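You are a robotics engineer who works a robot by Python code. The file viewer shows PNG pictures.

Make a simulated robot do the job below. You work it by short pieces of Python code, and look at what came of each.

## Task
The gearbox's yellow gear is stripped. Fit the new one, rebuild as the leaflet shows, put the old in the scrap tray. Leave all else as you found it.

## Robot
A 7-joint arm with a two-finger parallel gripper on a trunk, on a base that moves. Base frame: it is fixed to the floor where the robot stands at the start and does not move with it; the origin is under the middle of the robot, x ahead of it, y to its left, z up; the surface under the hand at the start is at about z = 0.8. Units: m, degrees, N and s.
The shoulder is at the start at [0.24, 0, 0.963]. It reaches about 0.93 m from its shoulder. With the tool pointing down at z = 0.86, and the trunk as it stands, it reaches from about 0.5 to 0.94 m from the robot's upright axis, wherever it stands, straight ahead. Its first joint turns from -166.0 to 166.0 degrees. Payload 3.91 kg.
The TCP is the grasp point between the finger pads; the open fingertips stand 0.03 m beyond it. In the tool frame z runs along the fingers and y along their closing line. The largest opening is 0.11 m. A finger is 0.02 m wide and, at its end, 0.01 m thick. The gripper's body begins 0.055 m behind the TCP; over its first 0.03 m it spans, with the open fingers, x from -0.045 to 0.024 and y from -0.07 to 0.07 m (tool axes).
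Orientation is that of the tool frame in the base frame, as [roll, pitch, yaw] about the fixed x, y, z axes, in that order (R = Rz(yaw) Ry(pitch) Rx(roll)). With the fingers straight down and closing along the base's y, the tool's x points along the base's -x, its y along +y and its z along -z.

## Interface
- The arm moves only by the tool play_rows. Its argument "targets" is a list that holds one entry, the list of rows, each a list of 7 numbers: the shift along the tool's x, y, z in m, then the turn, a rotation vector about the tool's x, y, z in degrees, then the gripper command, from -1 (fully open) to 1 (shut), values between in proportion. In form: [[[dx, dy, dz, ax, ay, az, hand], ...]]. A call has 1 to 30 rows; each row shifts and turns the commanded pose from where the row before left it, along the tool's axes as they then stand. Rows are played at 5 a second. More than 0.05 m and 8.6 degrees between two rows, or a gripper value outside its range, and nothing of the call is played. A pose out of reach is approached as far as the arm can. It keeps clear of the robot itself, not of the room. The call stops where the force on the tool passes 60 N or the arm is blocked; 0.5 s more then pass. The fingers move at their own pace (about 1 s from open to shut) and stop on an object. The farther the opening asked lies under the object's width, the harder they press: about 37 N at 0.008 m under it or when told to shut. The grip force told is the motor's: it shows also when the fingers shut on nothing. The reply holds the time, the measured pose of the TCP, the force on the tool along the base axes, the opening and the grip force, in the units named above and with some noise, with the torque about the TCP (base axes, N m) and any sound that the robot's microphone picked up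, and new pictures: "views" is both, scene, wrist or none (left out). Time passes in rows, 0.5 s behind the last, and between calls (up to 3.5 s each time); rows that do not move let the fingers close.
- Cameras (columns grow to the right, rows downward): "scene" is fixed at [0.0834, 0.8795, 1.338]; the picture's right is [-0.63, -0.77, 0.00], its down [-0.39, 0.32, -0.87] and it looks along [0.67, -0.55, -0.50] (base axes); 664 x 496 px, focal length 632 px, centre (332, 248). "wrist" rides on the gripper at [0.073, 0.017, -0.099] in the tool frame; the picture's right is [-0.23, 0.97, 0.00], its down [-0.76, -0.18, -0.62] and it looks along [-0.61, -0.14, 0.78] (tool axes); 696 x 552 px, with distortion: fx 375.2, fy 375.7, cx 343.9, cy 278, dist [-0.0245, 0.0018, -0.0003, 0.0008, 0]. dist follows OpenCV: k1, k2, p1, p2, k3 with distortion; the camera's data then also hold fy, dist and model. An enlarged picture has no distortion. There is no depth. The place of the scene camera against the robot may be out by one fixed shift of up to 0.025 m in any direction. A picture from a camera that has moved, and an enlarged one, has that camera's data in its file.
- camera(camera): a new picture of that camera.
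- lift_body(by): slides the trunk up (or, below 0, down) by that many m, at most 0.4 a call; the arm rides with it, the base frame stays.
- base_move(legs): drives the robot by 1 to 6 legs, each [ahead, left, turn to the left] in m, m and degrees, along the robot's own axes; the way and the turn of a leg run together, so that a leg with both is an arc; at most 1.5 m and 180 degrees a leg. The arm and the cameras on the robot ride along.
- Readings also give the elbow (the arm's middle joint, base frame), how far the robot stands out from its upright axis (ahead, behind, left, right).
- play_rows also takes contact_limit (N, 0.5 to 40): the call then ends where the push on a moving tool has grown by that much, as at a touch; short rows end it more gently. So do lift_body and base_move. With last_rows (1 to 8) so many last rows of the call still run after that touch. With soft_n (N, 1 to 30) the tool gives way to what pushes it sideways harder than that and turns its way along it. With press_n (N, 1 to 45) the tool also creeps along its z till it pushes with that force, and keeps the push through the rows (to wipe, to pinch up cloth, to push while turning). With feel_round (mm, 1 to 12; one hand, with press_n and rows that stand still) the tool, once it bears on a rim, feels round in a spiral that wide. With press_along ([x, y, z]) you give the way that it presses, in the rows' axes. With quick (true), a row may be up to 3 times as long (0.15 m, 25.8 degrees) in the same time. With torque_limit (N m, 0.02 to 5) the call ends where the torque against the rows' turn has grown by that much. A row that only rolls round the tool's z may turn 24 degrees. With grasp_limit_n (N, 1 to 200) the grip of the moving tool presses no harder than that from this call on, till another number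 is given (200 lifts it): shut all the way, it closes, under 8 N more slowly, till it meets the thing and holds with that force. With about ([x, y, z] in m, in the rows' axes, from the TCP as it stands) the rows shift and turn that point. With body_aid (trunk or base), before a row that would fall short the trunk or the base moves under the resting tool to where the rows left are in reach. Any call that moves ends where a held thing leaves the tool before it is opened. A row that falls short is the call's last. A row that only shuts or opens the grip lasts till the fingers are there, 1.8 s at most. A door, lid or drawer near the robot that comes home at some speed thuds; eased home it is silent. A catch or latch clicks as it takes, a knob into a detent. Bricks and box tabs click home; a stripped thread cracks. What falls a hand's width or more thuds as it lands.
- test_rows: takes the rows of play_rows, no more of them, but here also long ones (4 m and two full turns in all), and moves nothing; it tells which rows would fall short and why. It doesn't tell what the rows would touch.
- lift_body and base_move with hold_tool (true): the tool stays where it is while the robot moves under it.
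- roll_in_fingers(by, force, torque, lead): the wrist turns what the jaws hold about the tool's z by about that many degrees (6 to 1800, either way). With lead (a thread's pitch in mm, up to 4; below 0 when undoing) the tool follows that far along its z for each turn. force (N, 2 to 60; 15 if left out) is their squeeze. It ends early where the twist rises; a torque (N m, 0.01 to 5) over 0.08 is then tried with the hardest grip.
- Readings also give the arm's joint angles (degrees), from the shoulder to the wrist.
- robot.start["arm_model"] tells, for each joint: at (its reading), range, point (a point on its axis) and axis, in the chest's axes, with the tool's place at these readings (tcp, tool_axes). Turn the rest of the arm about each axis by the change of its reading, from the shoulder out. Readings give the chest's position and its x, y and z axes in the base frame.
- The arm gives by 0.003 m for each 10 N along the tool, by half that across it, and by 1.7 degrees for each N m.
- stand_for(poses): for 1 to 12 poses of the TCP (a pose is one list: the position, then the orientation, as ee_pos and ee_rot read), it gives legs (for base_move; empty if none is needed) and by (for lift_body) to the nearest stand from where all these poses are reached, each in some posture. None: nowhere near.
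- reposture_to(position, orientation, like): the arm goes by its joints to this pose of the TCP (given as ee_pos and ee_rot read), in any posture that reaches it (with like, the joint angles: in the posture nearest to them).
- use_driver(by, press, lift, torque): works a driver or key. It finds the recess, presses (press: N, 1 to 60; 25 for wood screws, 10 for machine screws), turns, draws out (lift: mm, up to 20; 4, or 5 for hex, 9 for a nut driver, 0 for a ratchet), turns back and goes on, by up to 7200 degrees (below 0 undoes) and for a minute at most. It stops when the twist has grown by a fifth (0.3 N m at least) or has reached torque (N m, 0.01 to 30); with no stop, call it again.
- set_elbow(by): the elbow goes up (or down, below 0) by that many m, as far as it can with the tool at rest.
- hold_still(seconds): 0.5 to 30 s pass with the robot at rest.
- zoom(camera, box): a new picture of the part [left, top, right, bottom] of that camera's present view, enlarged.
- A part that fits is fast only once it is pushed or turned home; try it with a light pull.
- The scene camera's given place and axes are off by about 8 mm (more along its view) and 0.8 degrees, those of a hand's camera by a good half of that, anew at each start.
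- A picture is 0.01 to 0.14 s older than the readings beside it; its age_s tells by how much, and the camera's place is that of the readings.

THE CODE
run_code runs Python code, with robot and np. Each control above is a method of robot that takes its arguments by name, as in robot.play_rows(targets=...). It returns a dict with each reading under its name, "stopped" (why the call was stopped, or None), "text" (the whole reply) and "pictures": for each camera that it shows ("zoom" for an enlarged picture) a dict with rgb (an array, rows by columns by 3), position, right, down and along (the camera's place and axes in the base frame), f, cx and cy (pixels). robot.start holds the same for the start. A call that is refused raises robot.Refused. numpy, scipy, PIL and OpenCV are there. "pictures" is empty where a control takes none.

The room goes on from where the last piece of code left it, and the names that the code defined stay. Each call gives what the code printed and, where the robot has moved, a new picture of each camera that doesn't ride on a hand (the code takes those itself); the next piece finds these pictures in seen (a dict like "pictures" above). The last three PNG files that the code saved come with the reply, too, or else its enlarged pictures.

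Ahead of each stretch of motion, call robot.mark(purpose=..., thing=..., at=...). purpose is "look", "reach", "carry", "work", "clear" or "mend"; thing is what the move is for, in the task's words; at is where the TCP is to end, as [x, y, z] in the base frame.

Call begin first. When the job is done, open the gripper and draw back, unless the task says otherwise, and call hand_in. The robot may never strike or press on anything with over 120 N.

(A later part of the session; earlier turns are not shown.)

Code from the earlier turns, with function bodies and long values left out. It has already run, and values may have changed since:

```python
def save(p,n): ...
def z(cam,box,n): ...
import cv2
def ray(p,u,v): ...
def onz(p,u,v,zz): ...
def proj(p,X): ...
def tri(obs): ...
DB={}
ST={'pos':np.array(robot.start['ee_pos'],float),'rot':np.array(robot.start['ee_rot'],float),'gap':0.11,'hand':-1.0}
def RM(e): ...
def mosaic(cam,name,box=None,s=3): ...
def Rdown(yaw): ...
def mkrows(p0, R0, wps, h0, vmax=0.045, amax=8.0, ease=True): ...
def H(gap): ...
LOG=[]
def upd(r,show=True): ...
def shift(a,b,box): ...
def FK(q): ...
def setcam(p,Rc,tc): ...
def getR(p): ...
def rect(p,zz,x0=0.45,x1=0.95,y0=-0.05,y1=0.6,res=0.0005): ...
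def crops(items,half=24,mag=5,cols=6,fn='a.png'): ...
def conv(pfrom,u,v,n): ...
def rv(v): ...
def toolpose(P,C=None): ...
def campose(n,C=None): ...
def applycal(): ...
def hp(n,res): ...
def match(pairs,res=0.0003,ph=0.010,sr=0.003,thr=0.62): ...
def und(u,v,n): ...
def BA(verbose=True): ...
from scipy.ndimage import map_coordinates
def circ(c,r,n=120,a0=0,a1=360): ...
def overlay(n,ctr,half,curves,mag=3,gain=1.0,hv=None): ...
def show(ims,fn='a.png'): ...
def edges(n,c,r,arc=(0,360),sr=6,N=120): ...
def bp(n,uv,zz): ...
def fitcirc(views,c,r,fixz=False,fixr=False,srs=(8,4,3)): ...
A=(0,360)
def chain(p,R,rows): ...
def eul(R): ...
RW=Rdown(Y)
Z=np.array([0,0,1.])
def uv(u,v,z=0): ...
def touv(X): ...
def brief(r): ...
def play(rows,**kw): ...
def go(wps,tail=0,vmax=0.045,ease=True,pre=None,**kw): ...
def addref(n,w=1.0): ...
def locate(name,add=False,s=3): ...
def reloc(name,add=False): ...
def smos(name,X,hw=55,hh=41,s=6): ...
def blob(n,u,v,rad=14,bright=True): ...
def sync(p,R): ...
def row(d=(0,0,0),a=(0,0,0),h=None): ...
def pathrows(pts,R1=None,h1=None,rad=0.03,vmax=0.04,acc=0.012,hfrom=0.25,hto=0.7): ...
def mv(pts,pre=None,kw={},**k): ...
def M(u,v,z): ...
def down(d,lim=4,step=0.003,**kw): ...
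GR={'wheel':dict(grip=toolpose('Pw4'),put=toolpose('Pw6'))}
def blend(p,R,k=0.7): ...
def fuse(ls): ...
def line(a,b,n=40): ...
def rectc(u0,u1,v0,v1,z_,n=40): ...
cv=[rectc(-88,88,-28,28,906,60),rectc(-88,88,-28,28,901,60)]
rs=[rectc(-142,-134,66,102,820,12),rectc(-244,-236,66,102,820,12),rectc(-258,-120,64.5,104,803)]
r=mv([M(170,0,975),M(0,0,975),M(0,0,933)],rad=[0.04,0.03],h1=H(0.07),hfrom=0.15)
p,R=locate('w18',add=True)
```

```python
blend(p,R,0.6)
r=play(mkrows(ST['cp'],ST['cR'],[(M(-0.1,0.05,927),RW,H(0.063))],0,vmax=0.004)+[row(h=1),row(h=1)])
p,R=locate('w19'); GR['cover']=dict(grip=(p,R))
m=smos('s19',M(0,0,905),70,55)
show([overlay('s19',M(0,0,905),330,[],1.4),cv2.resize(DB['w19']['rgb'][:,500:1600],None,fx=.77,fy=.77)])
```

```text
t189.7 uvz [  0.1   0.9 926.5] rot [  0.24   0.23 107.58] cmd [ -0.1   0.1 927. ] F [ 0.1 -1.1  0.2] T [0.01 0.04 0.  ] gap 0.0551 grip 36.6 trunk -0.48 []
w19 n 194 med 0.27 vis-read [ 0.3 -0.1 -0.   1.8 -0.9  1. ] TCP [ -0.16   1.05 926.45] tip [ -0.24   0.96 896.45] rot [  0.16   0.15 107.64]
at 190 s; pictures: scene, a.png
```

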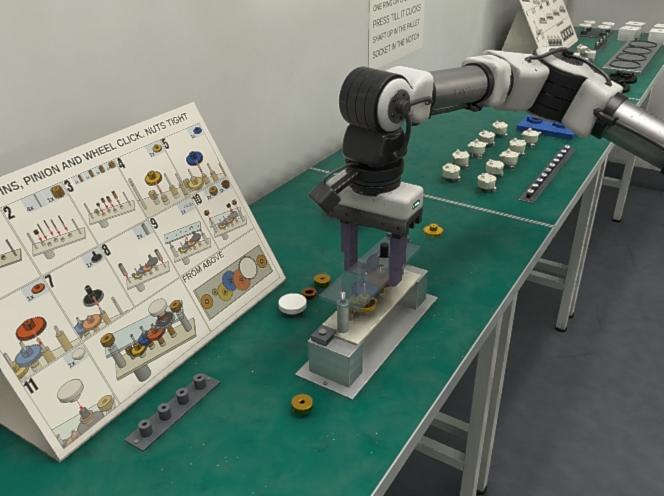

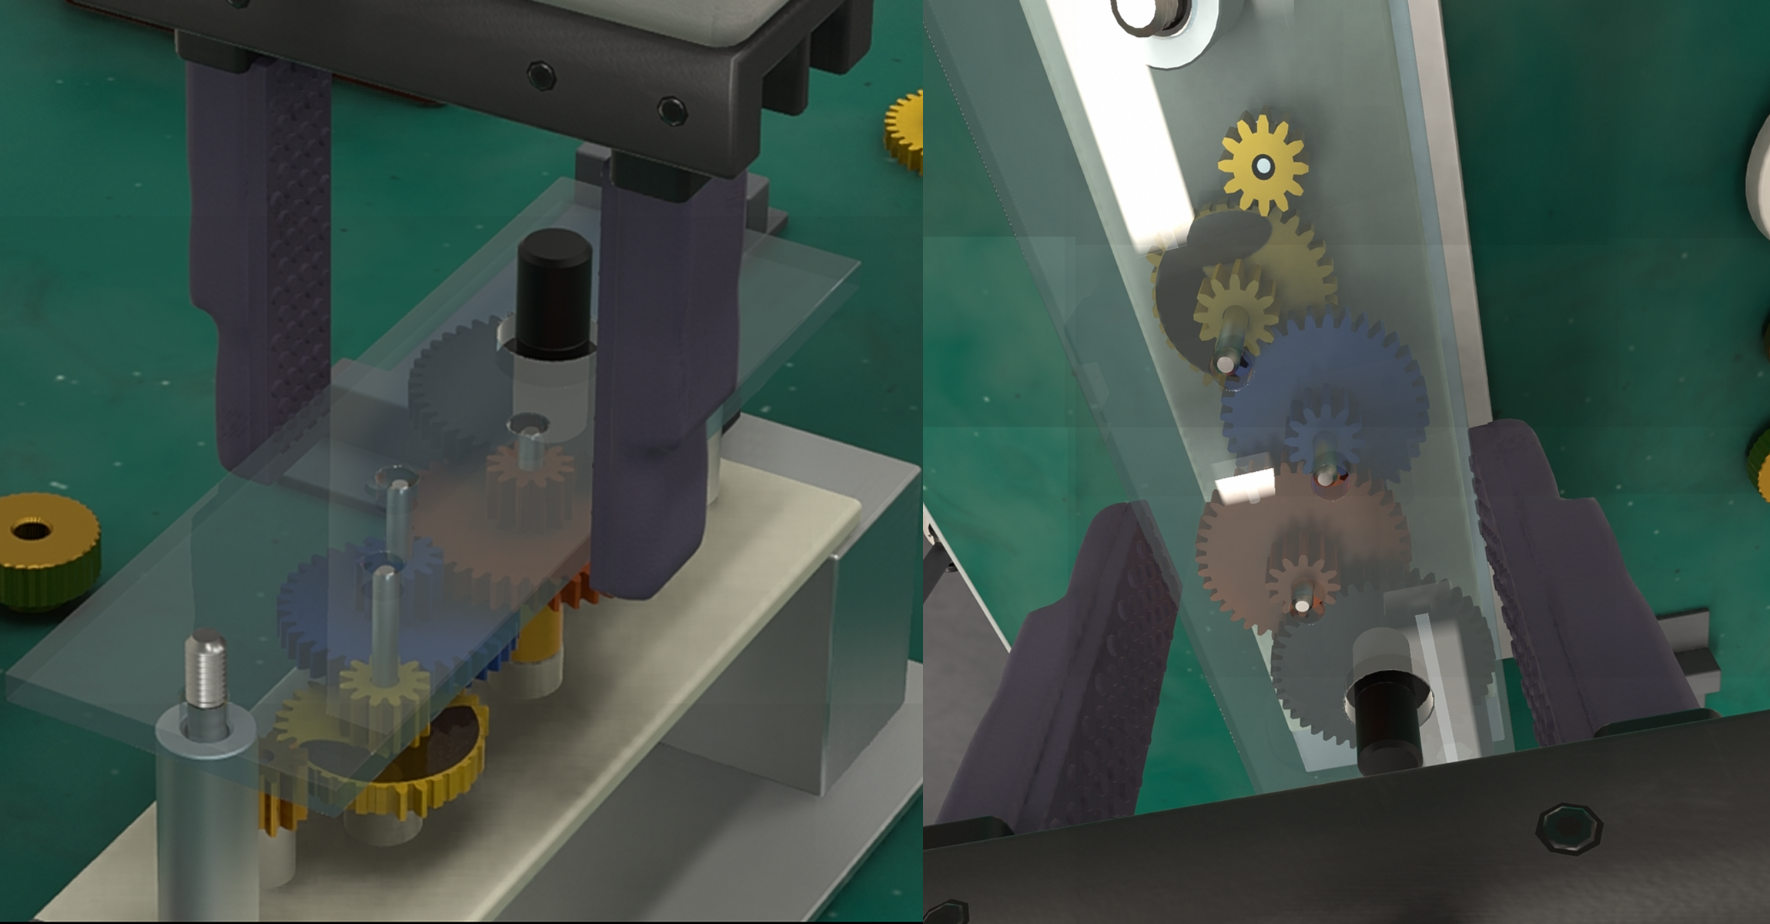

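```python
sync(p,R)
robot.mark(purpose='carry',thing='cover',at=list(M(-190.5,85,842.5)))
r=go([(M(-0.1,0.3,929),R,1,0.003),(M(-0.1,0.2,958),R,1)],vmax=0.005,contact_limit=10,ease=False)
p,R=locate('w20',add=True)
m=smos('s20',M(0,0,915),70,55)
def heldcv(key,X,p,R):
    p0,R0=GR[key]['grip']; return (X-p0)@R0@R.T+p
cv=[heldcv('cover',rectc(-86,86,-27.3,28.7,z_,60),p,R) for z_ in(906,901)]
show([overlay('s20',M(0,0,915),340,cv,1.4),cv2.resize(DB['w20']['rgb'][:,500:1600],None,fx=.77,fy=.77)])
```

```text
t191.5 uvz [  0.2  -0.6 958.6] rot [  0.16   0.26 107.62] cmd [ -0.1   0.2 958. ] F [-0.2  0.4 -0.6] T [ 0.02 -0.03  0.  ] gap 0.0551 grip 36.8 trunk -0.48 []
w20 n 247 med 0.22 vis-read [ 0.1 -0.1 -0.1  1.3 -0.3  0.5] TCP [  0.14  -0.56 958.44] tip [  0.04  -0.63 928.44] rot [  0.13   0.19 107.64]
at 192 s; pictures: scene, a.png
```

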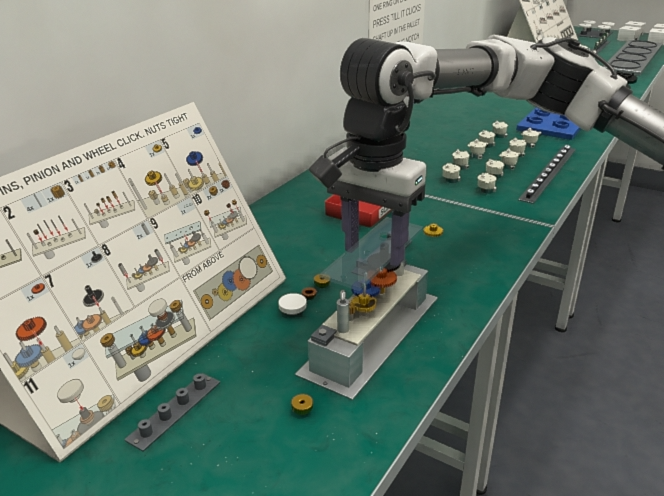

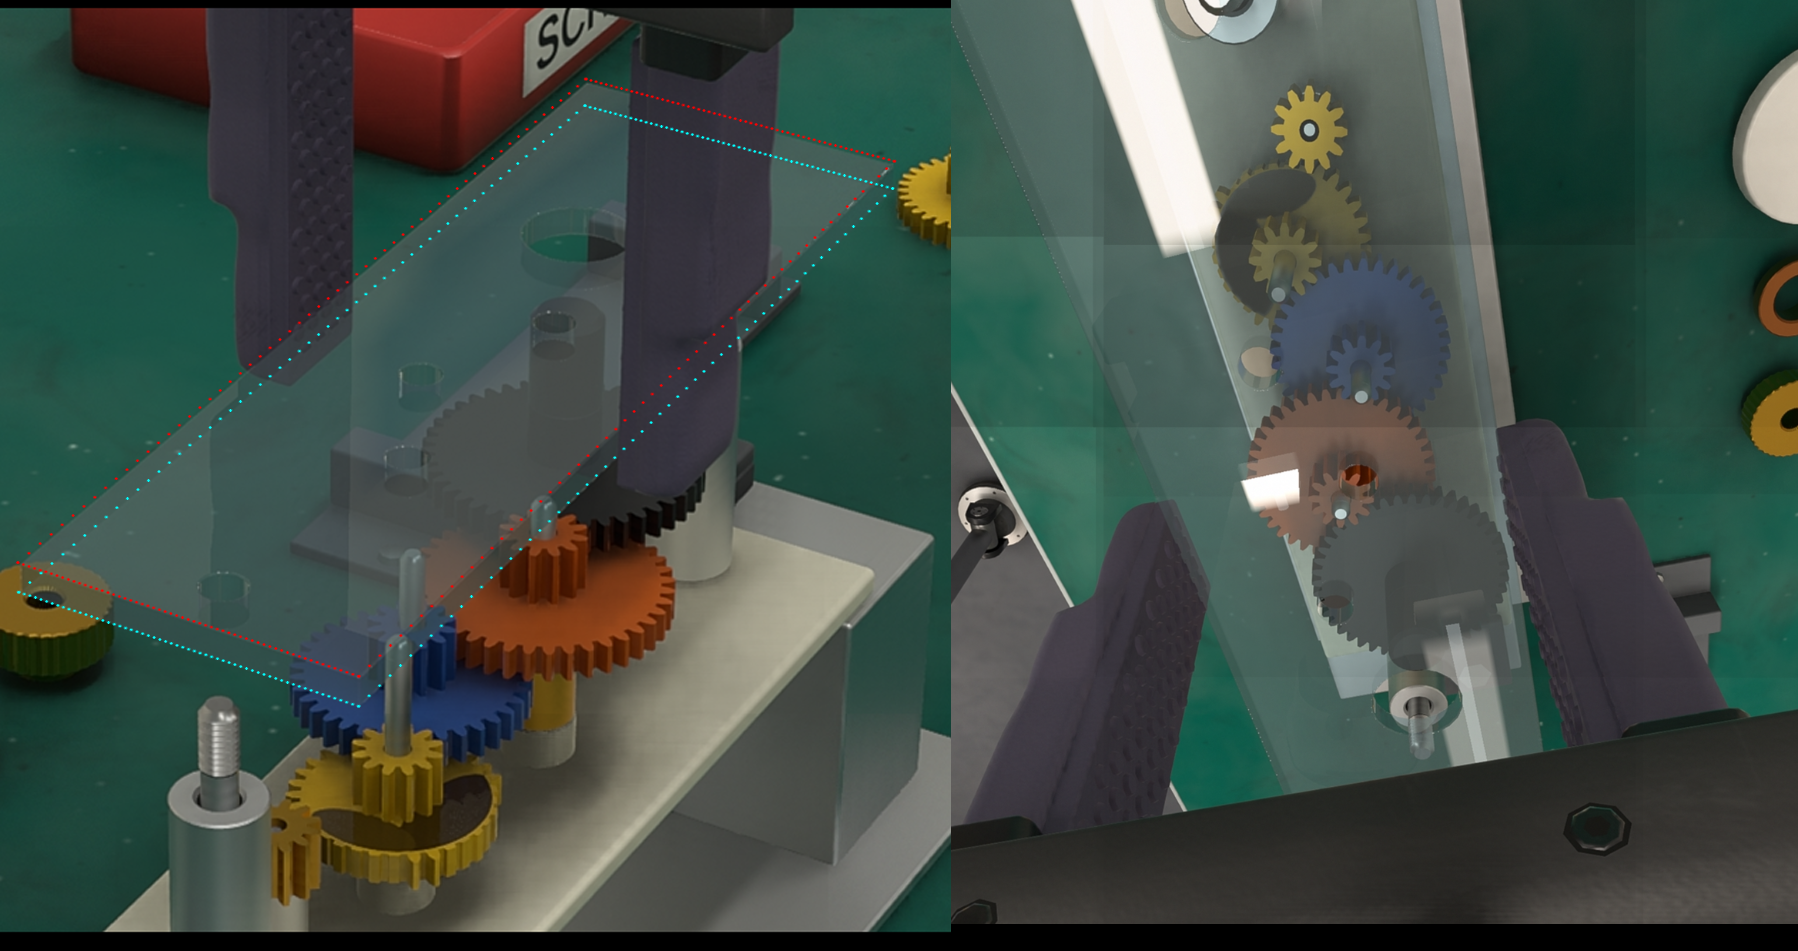

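```python
blend(p,R,0.5)
r=mv([M(-190.5,85,960),M(-190.5,85,849)],rad=0.04)
r=down(0.012,3,0.002)
p,R=locate('w21'); GR['cover']['put']=(p,R)
m=smos('s21',M(0,0,885),60,55)
show([overlay('s21',M(0,0,885),300,[],2),cv2.resize(DB['w21']['rgb'][:,500:1600],None,fx=.7,fy=.7)])
```

```text
t194.1 uvz [-189.8   83.7  848.5] rot [ -0.19  -0.19 107.75] cmd [-190.5   85.   849. ] F [-0.5 -0.3 -0.9] T [-0.05  0.03  0.01] gap 0.0551 grip 37.3 trunk -0.48 []
t195.8 uvz [-189.5   84.6  841.7] rot [ -0.09  -0.17 107.7 ] cmd [-189.5   84.6  841.7] F [0.5 0.5 1. ] T [ 0.01 -0.09 -0.01] gap 0.0551 grip 36.4 trunk -0.48 ["stopped in row 6: the force on the tool changed by as much as was asked; the commanded pose now lies on the row's line, as far along as the tool got"]
w21 n 140 med 0.42 vis-read [-0.1  0.2  0.4 -0.3 -2.   0.8] TCP [-189.33   84.56  842.08] tip [-189.26   84.66  812.08] rot [ -0.2   -0.12 107.74]
at 196 s; pictures: scene, a.png
```

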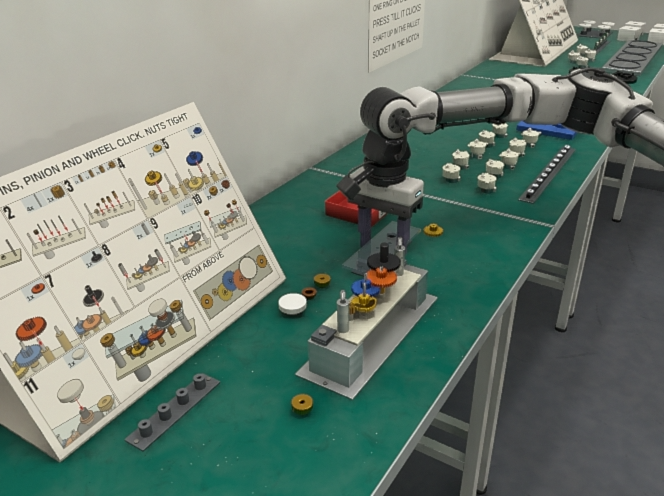

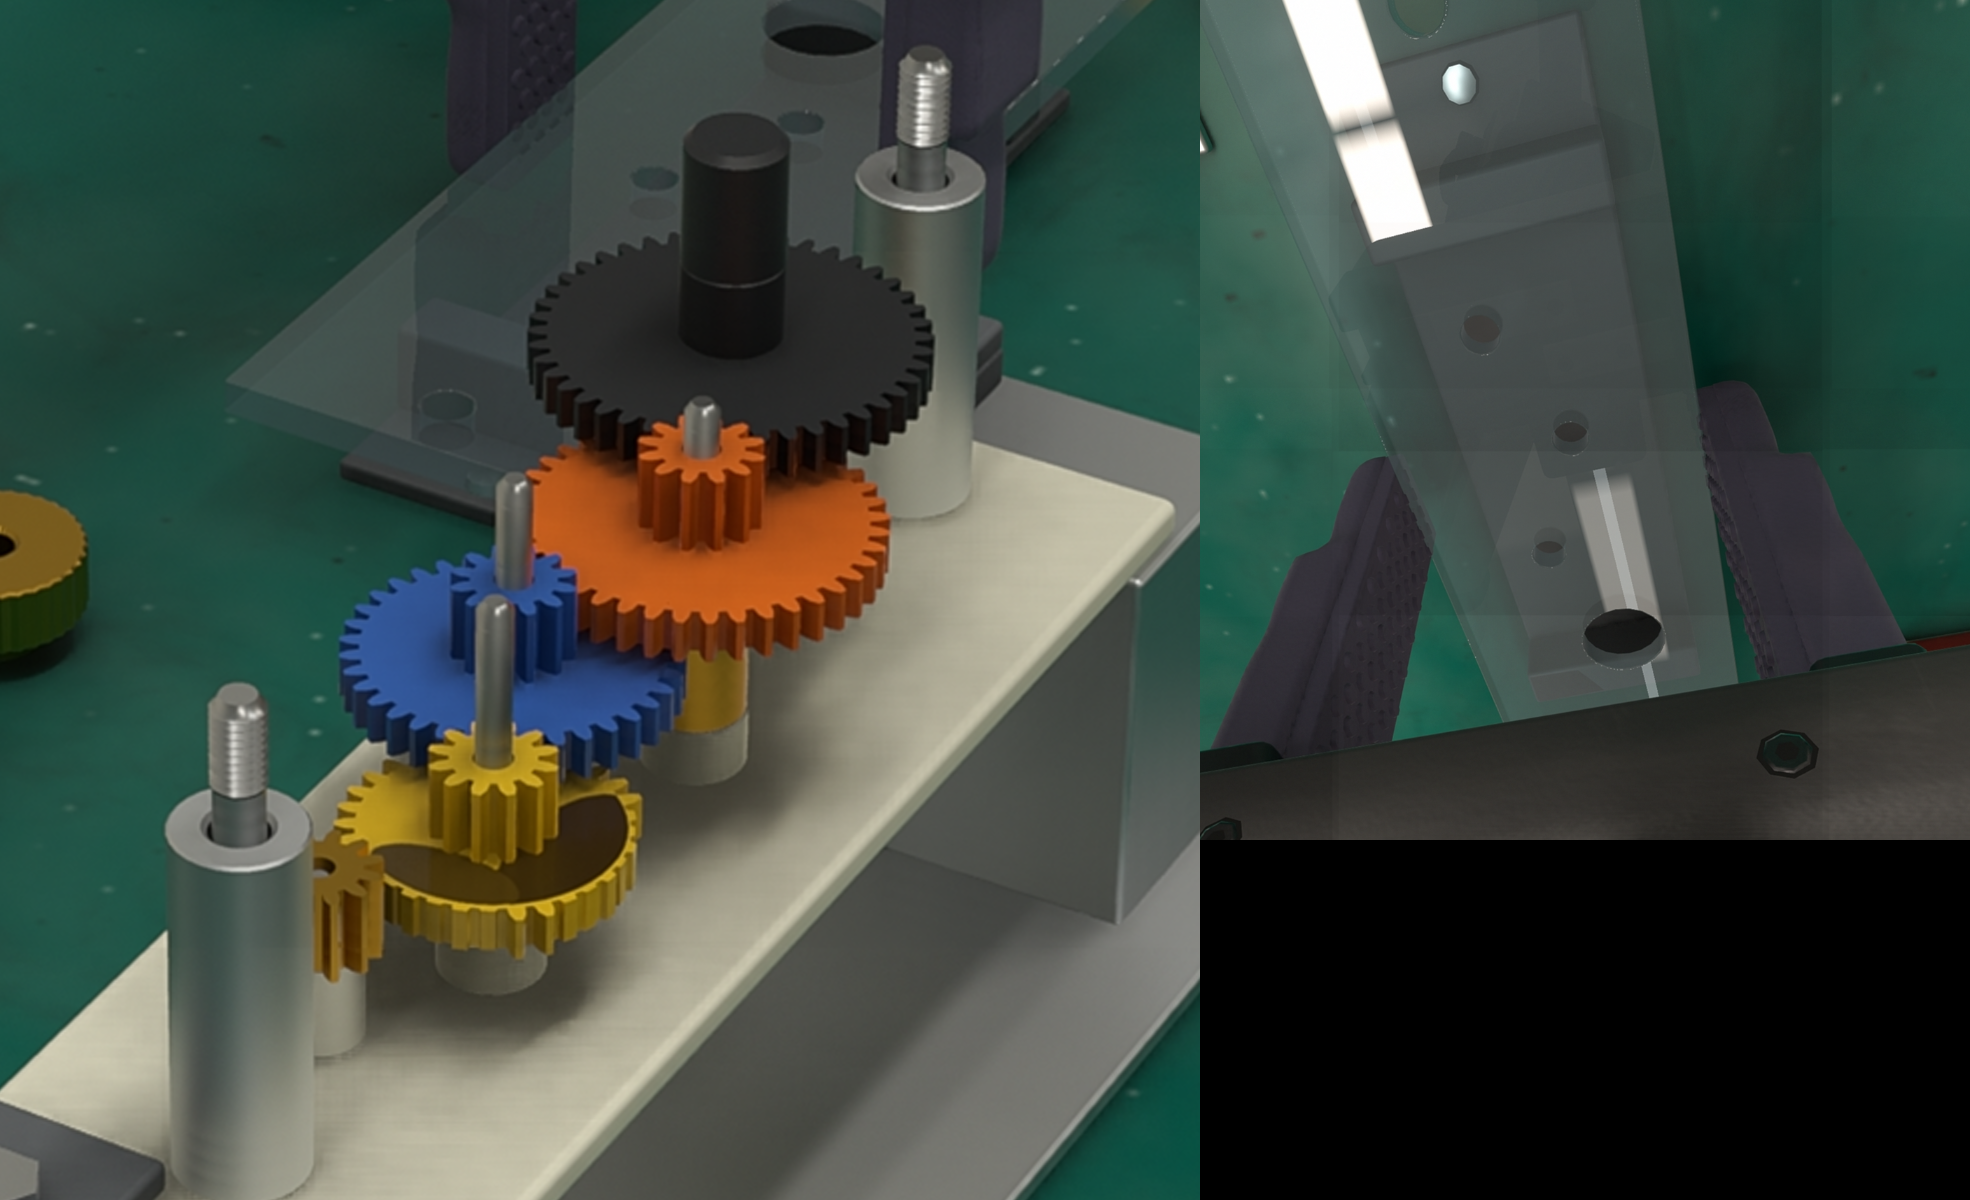

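```python
from scipy.optimize import minimize
def gearxy(N,ph=0.,k=3):
    rp=N/2; prof=[(rp-1.25,-1.0 if N>20 else -0.78),(rp,-0.70),(rp+1.0,-0.3),(rp+1.0,0.3),(rp,0.70),(rp-1.25,1.0 if N>20 else .78)]
    P=np.array([(r_*np.cos(a+w/r_),r_*np.sin(a+w/r_)) for a in np.radians(ph)+np.arange(N)*2*np.pi/N for r_,w in prof])/1000
    Q=np.roll(P,-1,0); pts=np.concatenate([(P+(Q-P)*(j+.5)/k)[:,None] for j in range(k)],1).reshape(-1,2)
    t=np.repeat(Q-P,k,0); nn=np.c_[t[:,1],-t[:,0]]; return pts,nn/np.linalg.norm(nn,axis=1)[:,None]
def gearcv(c,N,ph,k=1): P,_=gearxy(N,ph,k); return np.c_[P,np.zeros(len(P))]+c
def gscore(views,c,N,ph):
    P,nn=gearxy(N,ph); s=0
    for n in views:
        p=DB[n]
        if 'lg' not in p: p['lg']=np.log(cv2.GaussianBlur(p['rgb'].astype(np.float32),(0,0),0.7)+15)
        val=[]
        for sg in(-1,1):
            q=proj(p,np.c_[P+sg*0.0002*nn,np.zeros(len(P))]+c); val.append(np.stack([map_coordinates(p['lg'][...,k],[q[:,1],q[:,0]],order=1,mode='nearest') for k in range(3)],1))
        s+=np.tanh(np.linalg.norm(val[0]-val[1],axis=1)/0.5).mean()
    return s/len(views)
def gfit(views,c,N,free='z',zr=0.003):
    c=np.array(c,float); pit=360/N
    zs=np.arange(-zr,zr+1e-9,0.0003) if 'z' in free else [0]
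    _,dz,ph=max((gscore(views,c+dz*Z,N,ph),dz,ph) for dz in zs for ph in np.arange(0,pit,pit/10))
    mk=np.array(['x' in free,'x' in free,'z' in free],float); c=c+dz*Z
    f=lambda x:-gscore(views,c+x[:3]*mk/1000,N,ph+x[3]*pit/3)
    o=minimize(f,np.zeros(4),method='Nelder-Mead',options=dict(initial_simplex=np.vstack([np.zeros(4),np.eye(4)*0.3]),xatol=0.01,fatol=1e-4))
    c=c+o.x[:3]*mk/1000; ph=(ph+o.x[3]*pit/3)%pit; print('gear',N,touv(c).round(2),'phase',round(ph,2),'score',round(-o.fun,3)); return c,ph
PIN={1:(32.0,-4.9),2:(10.2,5.1),3:(-13.75,-4.85),4:(-39.95,5.1)}
G0={};cv=[]
for nm,k,N,z_ in(('black',4,44,896),('orange',3,40,889),('orangeP',3,12,899),('blue',2,36,881),('blueP',2,12,891),('yellow',1,32,874),('yellowP',1,12,884)):
    print(nm,end=' '); G0[nm]=gfit(['s21'],M(*PIN[k],z_),N); cv.append(gearcv(G0[nm][0],N,G0[nm][1]))
q=blob('w19',1263/1*0+500+(1263-923)/.77,166/.77,rad=14); X,e=tri([(DB['w19'],*q),(DB['w16'],*blob('w16',*(proj(DB['w16'],toolpose('Pw16')[0]+0.03*toolpose('Pw16')[1][:,2])+(np.array([1133-900,175])-450)/1.5),rad=10))]); print('motor',touv(X),e)
G0['motor']=gfit(['w19','w16','s21'],X+0.001*Z,12,free='xz'); cv.append(gearcv(G0['motor'][0],12,G0['motor'][1]))
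show([overlay('s21',M(0,0,888),200,cv,3.5)])
```

```text
black gear 44 [-39.95   5.1  896.65] phase 5.39 score 0.419
orange gear 40 [-13.75  -4.85 889.73] phase 4.05 score 0.583
orangeP gear 12 [-13.75  -4.85 898.78] phase 2.42 score 0.698
blue gear 36 [ 10.2    5.1  882.78] phase 2.42 score 0.507
blueP gear 12 [ 10.2    5.1  891.79] phase 1.83 score 0.588
yellow gear 32 [ 32.    -4.9  875.81] phase 0.59 score 0.46
yellowP gear 12 [ 32.   -4.9 884.8] phase 1.62 score 0.689
motor [ 51.6376   5.1872 877.7983] [5.393889342479321e-05, 5.393889342468733e-05]
gear 12 [ 51.66   5.16 878.98] phase 2.5 score 0.514
at 196 s; pictures: a.png
```

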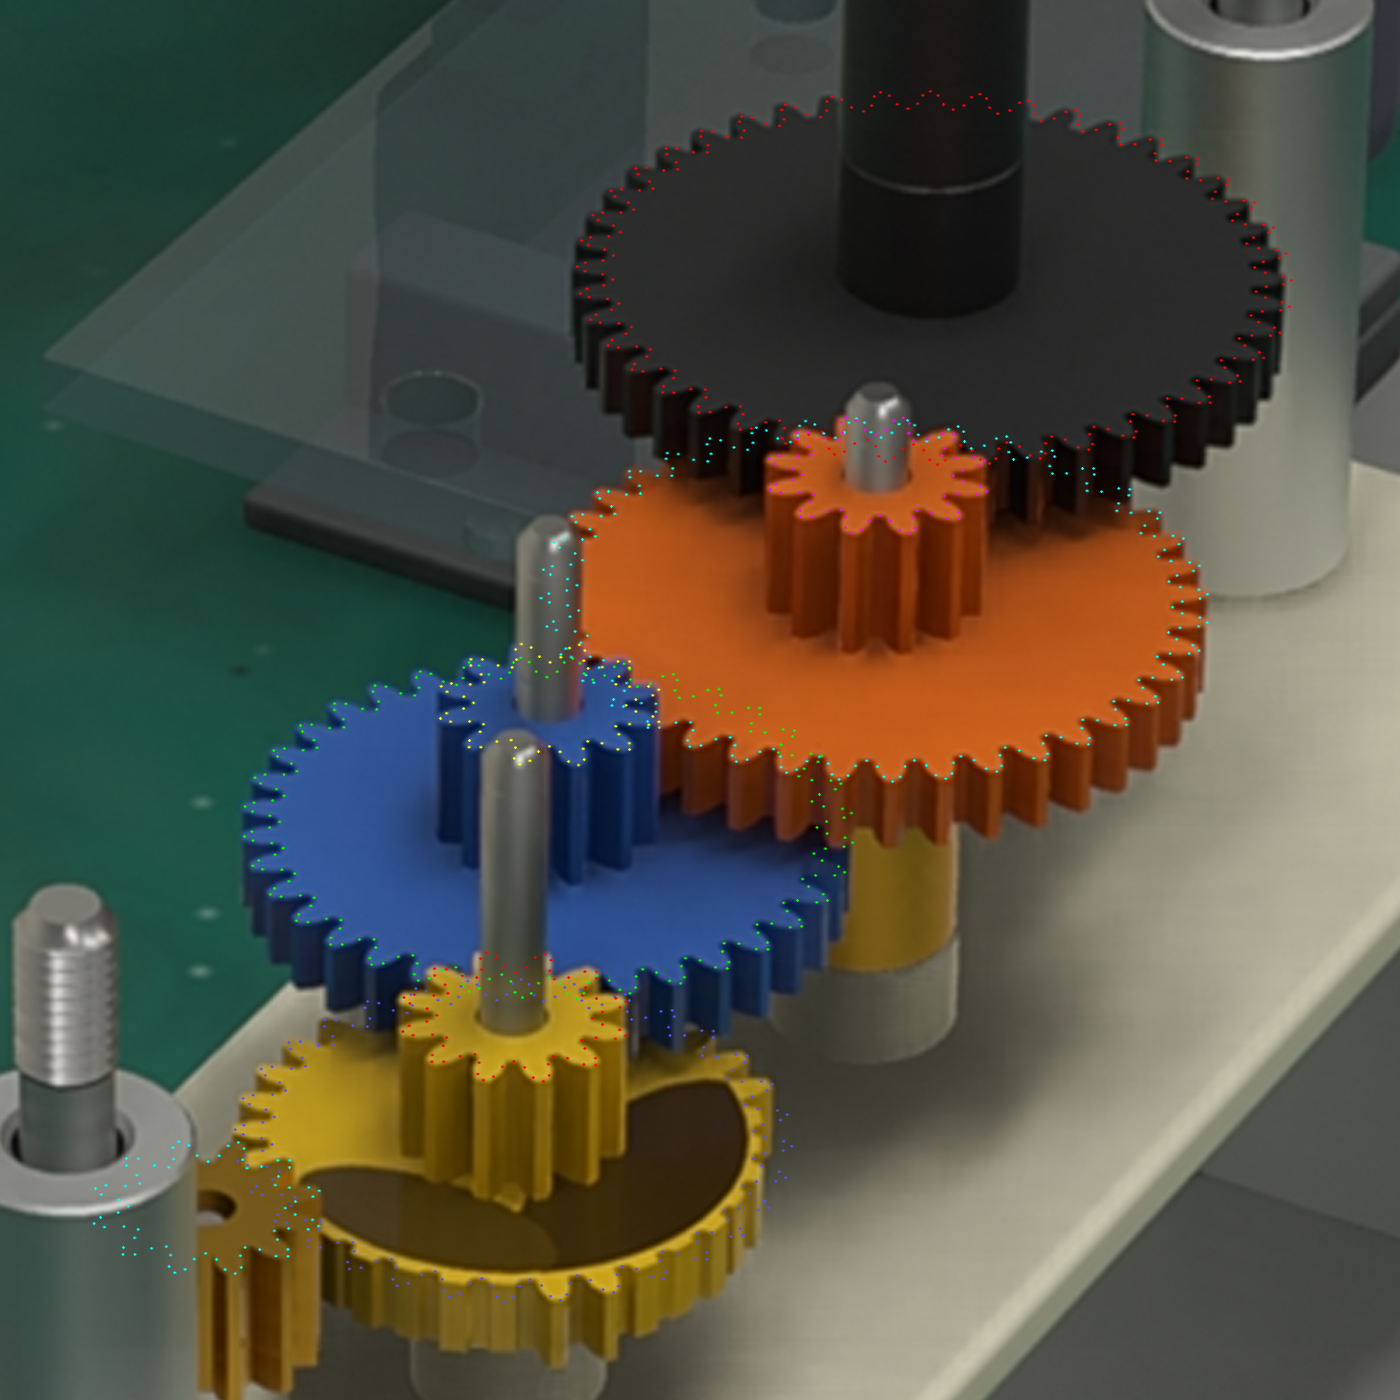

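```python
sync(p,R)
robot.mark(purpose='clear',thing='cover',at=list(M(-189.4,84.6,880)))
r=play([row(h=H(0.068))])
robot.mark(purpose='reach',thing='black gear',at=list(M(*PIN[4],930)))
r=mv([M(-189.4,84.6,985),M(*PIN[4],985),M(*PIN[4],940)],rad=[0.055,0.022],h1=H(0.026),hfrom=0.2)
p,R=locate('w22')
m=smos('s22',M(-40,5,905),55,41)
SH=fitcirc([('w22',A)],M(*PIN[4],922.75),0.005,fixz=True,srs=(4,2)); print(touv(SH))
show([overlay('s22',M(-40,5,905),150,[],2.5),overlay('w22',p+0.03*R[:,2],250,[],1.5)])
```

```text
t196.5 uvz [-189.5   84.6  841.7] rot [ -0.09  -0.12 107.7 ] cmd [-189.3   84.6  842.1] F [-0.1  0.2 -0.1] T [0. 0. 0.] gap 0.0687 grip 0.2 trunk -0.48 []
t199.3 uvz [-40.1   6.2 939.9] rot [ -0.08  -0.17 107.7 ] cmd [-40.    5.1 940. ] F [-0.4 -1.5 -0.2] T [ 0.02 -0.02 -0.01] gap 0.0257 grip 0.0 trunk -0.48 []
w22 n 270 med 0.24 vis-read [ 0.5 -0.3 -0.1  0.1  0.2  0.1] TCP [-40.53   6.61 939.81] tip [-40.44   6.64 909.81] rot [ -0.07  -0.18 107.7 ]
circle [595.9942 372.8089 922.75     5.1261] med 0.04956131739757355
[-39.7747   5.2218 922.75  ]
at 199 s; pictures: scene, a.png
```

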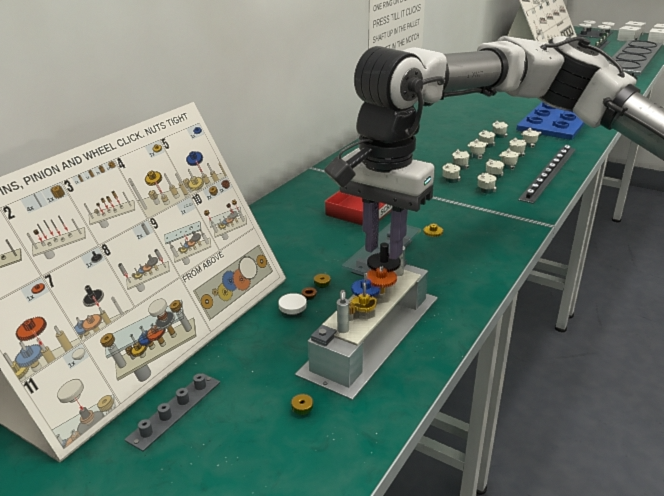

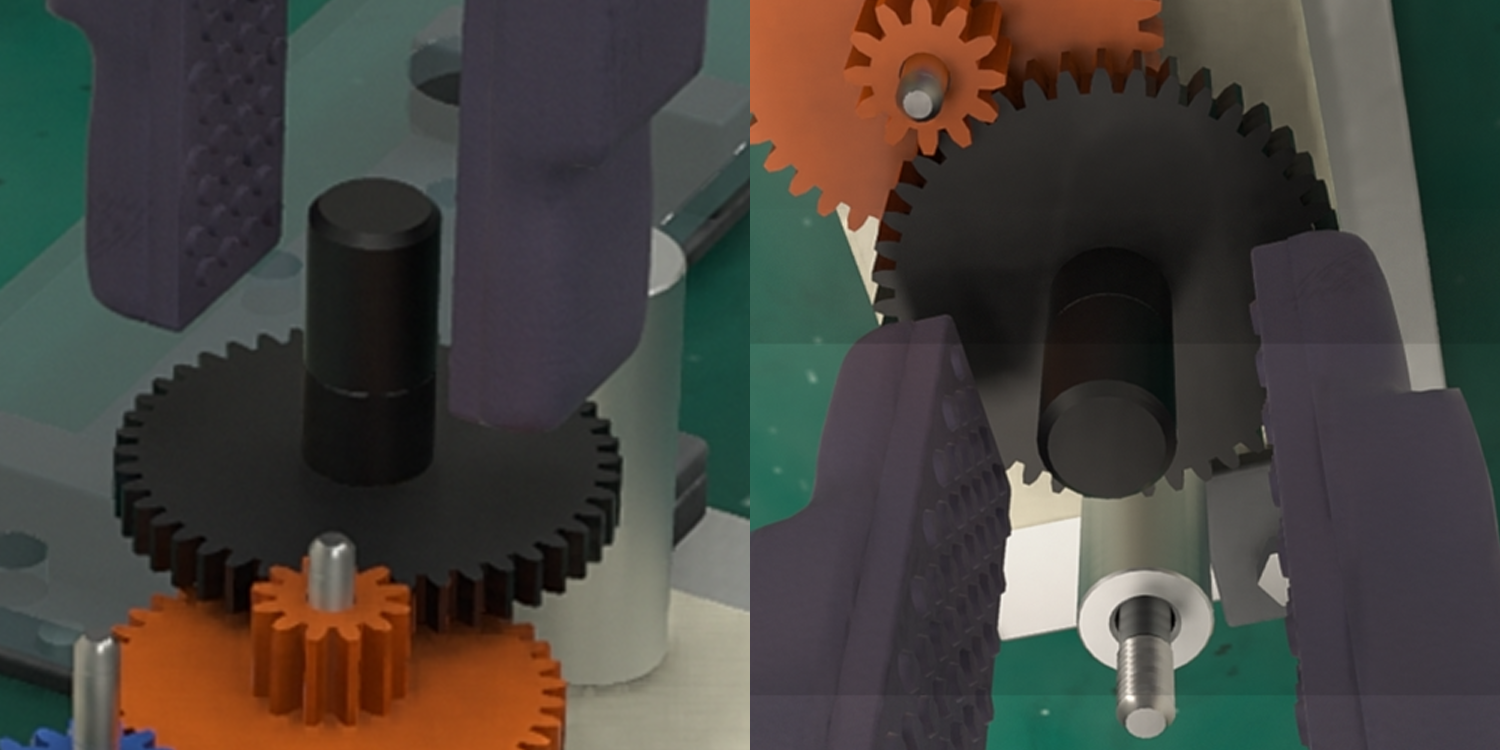

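```python
blend(p,R,0.6)
r=play(mkrows(ST['cp'],ST['cR'],[(M(*PIN[4],931),RW,H(0.019))],0,vmax=0.005)+[row(h=1),row(h=1)])
p,R=locate('w23'); GR['black']=dict(grip=(p,R))
if abs(touv(p)[1]-PIN[4][1])<1.0 and np.linalg.norm(r['force'])<5:
    blend(p,R,0.6)
    robot.mark(purpose='carry',thing='black gear',at=list(M(68,125,839)))
    r=go([(M(*PIN[4],960),RW,1)],vmax=0.005,contact_limit=10)
    p,R=locate('w24')
m=smos('s24',M(-35,5,910),55,45)
show([overlay('s24',M(-35,5,910),200,[],2.2),overlay(ST['P'][1:],p+0.03*R[:,2],280,[],1.5)])
```

```text
t201.2 uvz [-40.3   5.3 930.7] rot [ -0.03  -0.08 107.64] cmd [-40.    5.1 931. ] F [-0.2 -0.1  0.1] T [ 0.01  0.01 -0.01] gap 0.0107 grip 37.2 trunk -0.48 []
w23 n 259 med 0.28 vis-read [-0.   0.2  0.1  0.9  0.3  1.2] TCP [-40.17   5.33 930.75] tip [-40.1    5.34 900.75] rot [ -0.03  -0.14 107.71]
t203.2 uvz [-39.    5.8 960.1] rot [ -0.02  -0.19 107.68] cmd [-40.    5.1 960. ] F [0.3 0.2 0.4] T [-0.02 -0.02  0.  ] gap 0.0107 grip 37.1 trunk -0.48 []
w24 n 327 med 0.24 vis-read [ 0.5 -0.2 -0.2 -0.3 -0.1  0.6] TCP [-39.38   6.27 959.93] tip [-39.29   6.29 929.93] rot [ -0.03  -0.17 107.71]
at 203 s; pictures: scene, a.png
```

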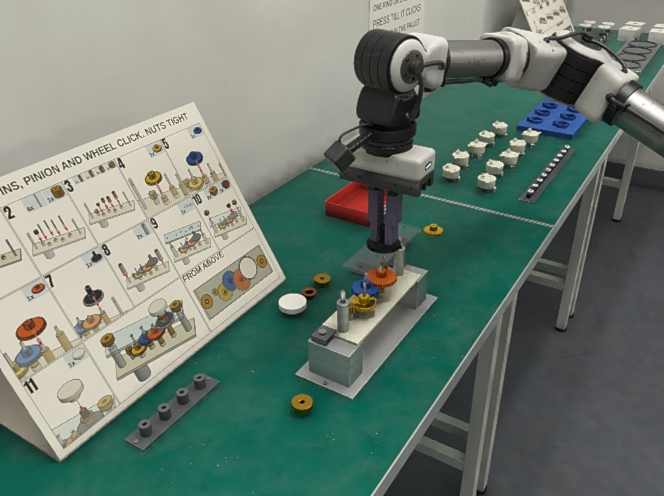

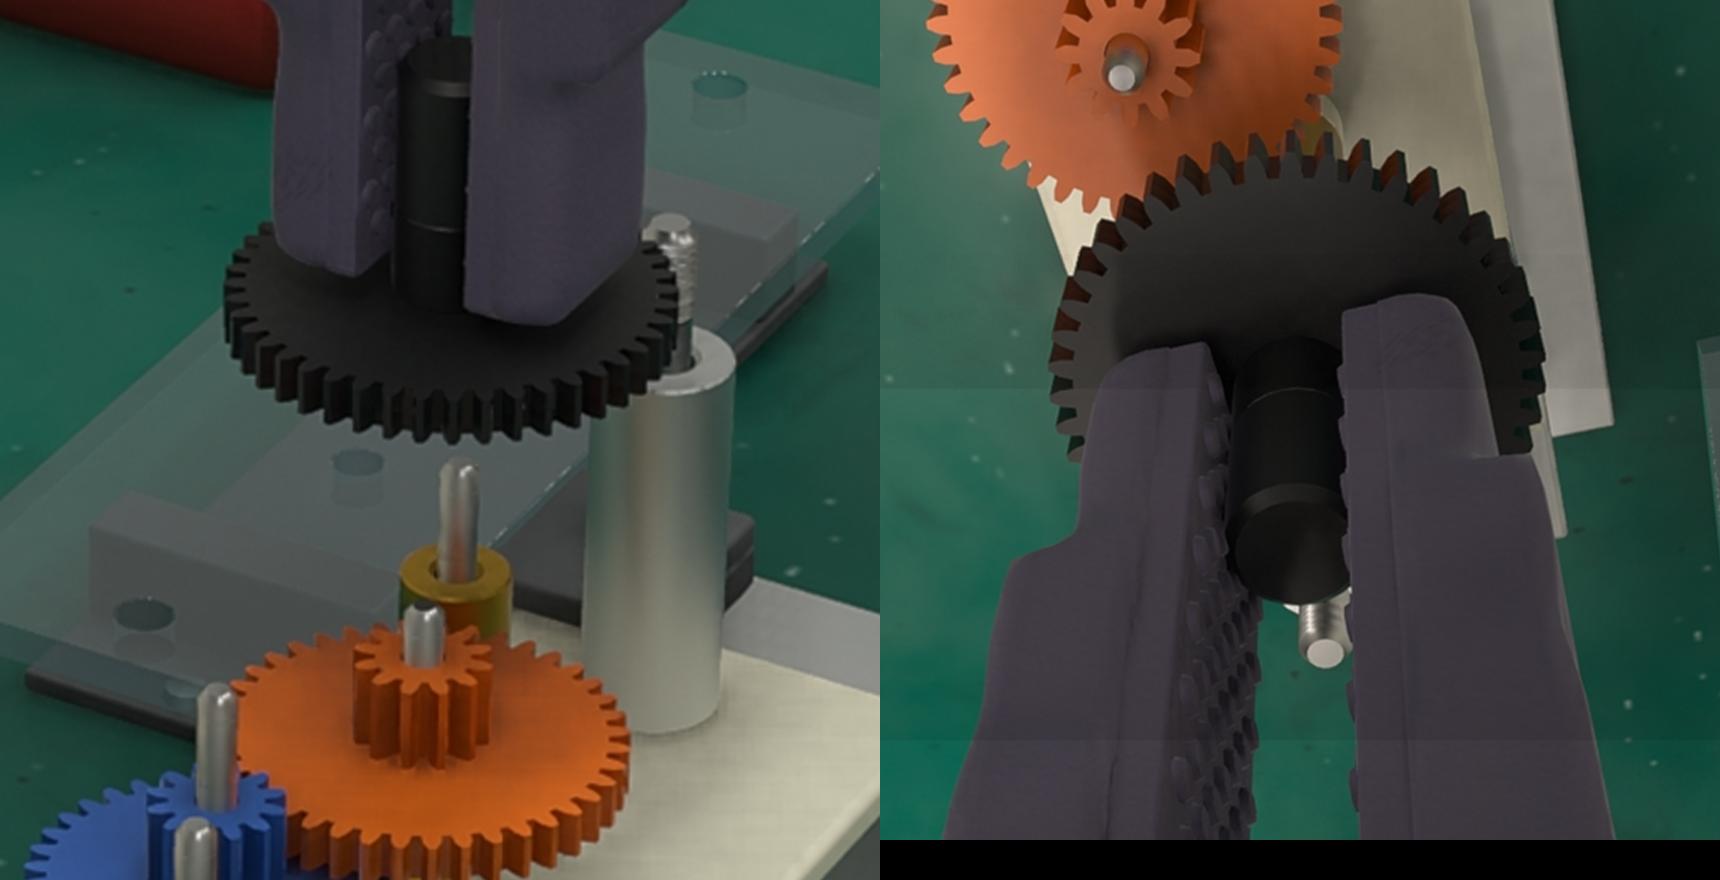

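```python
blend(p,R,0.5)
r=mv([M(68,125,962),M(68,125,845)],rad=0.05)
r=down(0.010,3,0.002)
if r['stopped']:
    GR['black']['put']=fuse([r])
    robot.mark(purpose='clear',thing='black gear',at=list(M(68,125,880)))
    r=play([row(h=H(0.026))])
    robot.mark(purpose='reach',thing='orange gear',at=list(M(*PIN[3],921)))
    r=mv([M(68,125,965),M(*PIN[3],965),M(*PIN[3],930)],rad=[0.05,0.018])
    p,R=locate('w25')
    m=smos('s25',M(-14,-5,895),55,41)
    for k in(1,2,3,4):
        q=blob('w25',*proj(DB['w25'],M(*PIN[k],904.9)),rad=16); print(k,touv(bp('w25',q,0.9049)))
    show([overlay('s25',M(-14,-5,895),150,[],2.5),overlay('w25',p+0.03*R[:,2],280,[np.array([M(*PIN[k],904.9) for k in PIN])],1.5)])
```

```text
t205.6 uvz [ 65.2 124.6 844.7] rot [  0.11   0.05 107.19] cmd [ 68. 125. 845.] F [-1.  -0.6 -0.8] T [-0.03 -0.01  0.  ] gap 0.0108 grip 36.8 trunk -0.48 []
t207.1 uvz [ 65.7 123.8 838.8] rot [  0.1    0.04 107.22] cmd [ 65.7 123.8 838.8] F [0.3 0.3 0.1] T [-0.   -0.02 -0.03] gap 0.0108 grip 36.9 trunk -0.48 ["stopped in row 5: the force on the tool changed by as much as was asked; the commanded pose now lies on the row's line, as far along as the tool got"]
t207.6 uvz [ 65.7 123.8 838.8] rot [  0.1    0.04 107.22] cmd [ 65.7 123.8 838.8] F [-0.   0.1  0.3] T [-0.01 -0.    0.01] gap 0.0258 grip 0.1 trunk -0.48 []
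t210.2 uvz [-12.7  -2.8 930.1] rot [  0.13  -0.11 107.67] cmd [-13.7  -4.8 930. ] F [-0.  -0.3  0. ] T [0.02 0.02 0.01] gap 0.0258 grip 0.1 trunk -0.48 []
w25 n 247 med 0.3 vis-read [-0.1 -0.5 -0.4 -1.2 -0.8  0.1] TCP [-13.18  -3.02 929.66] tip [-13.17  -3.08 899.66] rot [  0.11  -0.03 107.67]
1 [[ 32.1565  -4.8212 904.9   ]]
2 [[ 10.5984   5.353  904.9   ]]
3 [[-13.6079  -4.8725 904.9   ]]
4 [[-40.5753   4.6282 904.9   ]]
at 210 s; pictures: scene, a.png
```

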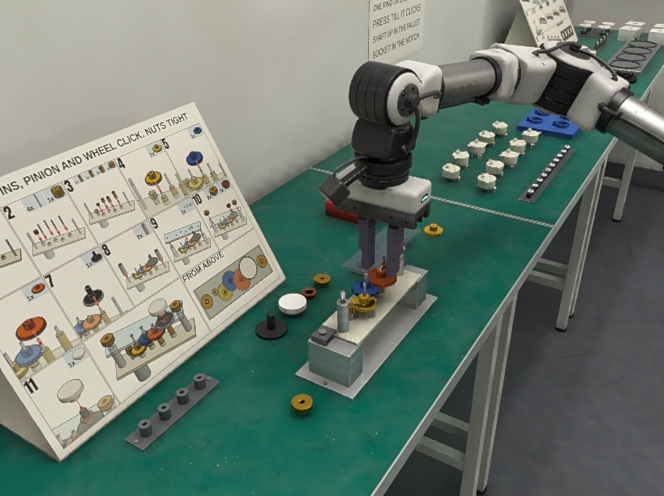

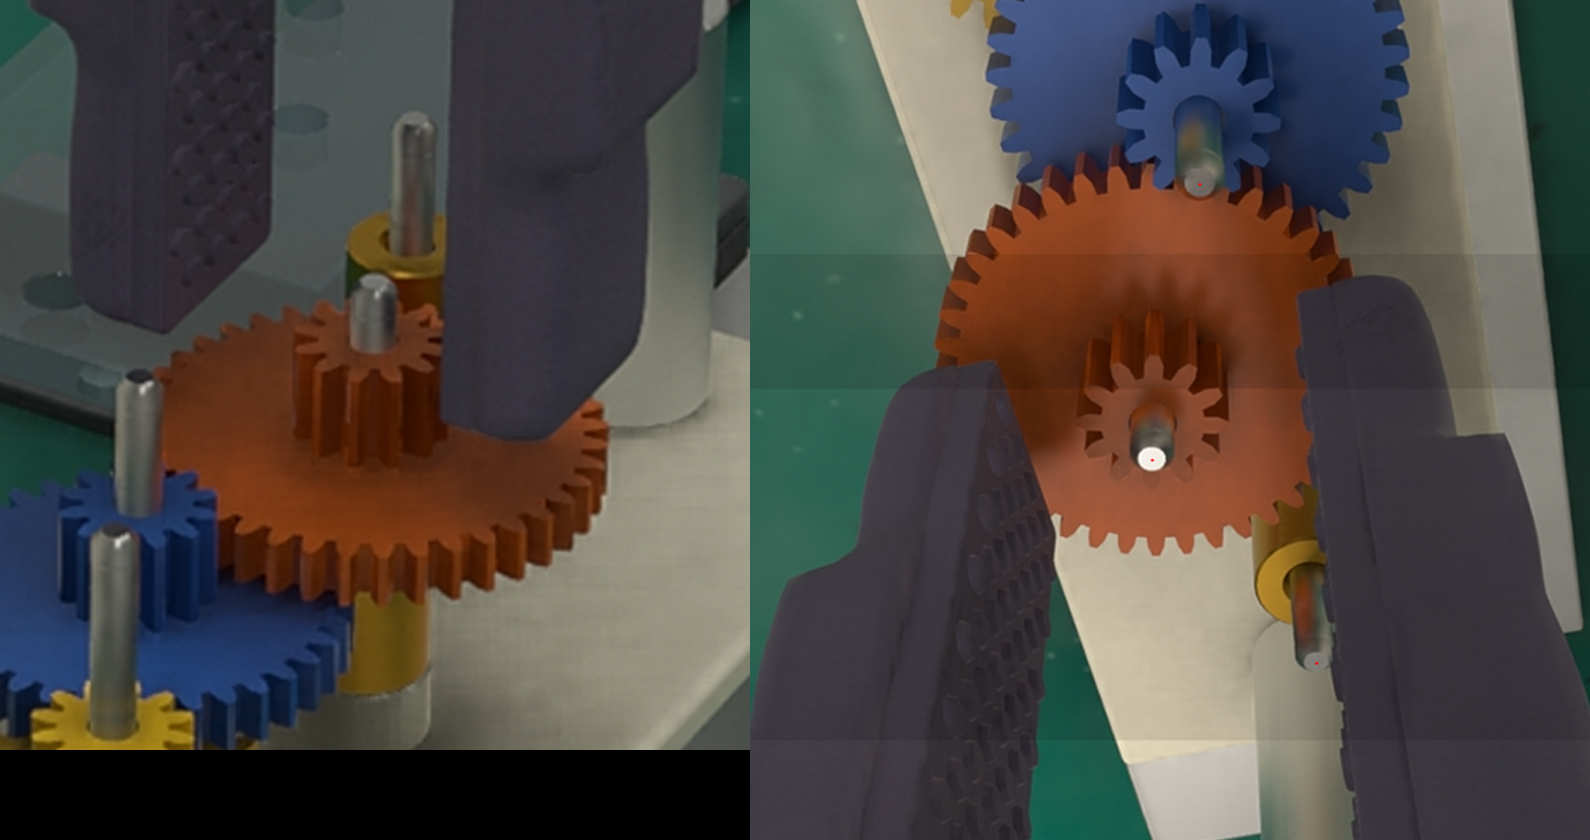

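```python
def takegear(key,thing,k,zg,zl,park,n1,n2,p,R):
    blend(p,R,0.7)
    r=play(mkrows(ST['cp'],ST['cR'],[(M(*PIN[k],zg),RW,H(0.021))],0,vmax=0.005)+[row(h=1),row(h=1)])
    p,R=locate(n1); GR[key]=dict(grip=(p,R))
    if abs(touv(p)[1]-PIN[k][1])<1.0 and np.linalg.norm(r['force'])<5:
        blend(p,R,0.6)
        robot.mark(purpose='carry',thing=thing,at=list(park))
        r=go([(M(*PIN[k],zl),RW,1)],vmax=0.005,contact_limit=10)
        p,R=locate(n2)
    X=M(*PIN[k],902); m=smos('s'+n2[1:],X,55,45)
    show([overlay('s'+n2[1:],X,220,[],2),overlay(ST['P'][1:],p+0.03*R[:,2],280,[],1.5)])
    return p,R
p,R=takegear('orange','orange gear',3,921.5,956,M(122,125,837),'w26','w27',p,R)
```

```text
t212.0 uvz [-12.9  -5.3 921.6] rot [  0.11  -0.11 107.68] cmd [-13.7  -4.8 921.5] F [-0.2  0.8  0.2] T [0.03 0.01 0.01] gap 0.0101 grip 36.6 trunk -0.48 []
w26 n 209 med 0.25 vis-read [ 0.2 -0.2  0.1 -0.5 -1.  -0.5] TCP [-13.21  -5.18 921.69] tip [-13.18  -5.21 891.69] rot [  0.07  -0.06 107.65]
t214.2 uvz [-13.9  -4.4 956.6] rot [  0.11  -0.17 107.69] cmd [-13.7  -4.8 956. ] F [-0.2  0.   1. ] T [ 0.02 -0.02  0.03] gap 0.0101 grip 37.1 trunk -0.48 []
w27 n 311 med 0.26 vis-read [-0.  -0.3 -0.4 -1.7 -0.7 -0.4] TCP [-14.15  -4.55 956.2 ] tip [-14.12  -4.6  926.2 ] rot [  0.1   -0.06 107.67]
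at 214 s; pictures: scene, a.png
```

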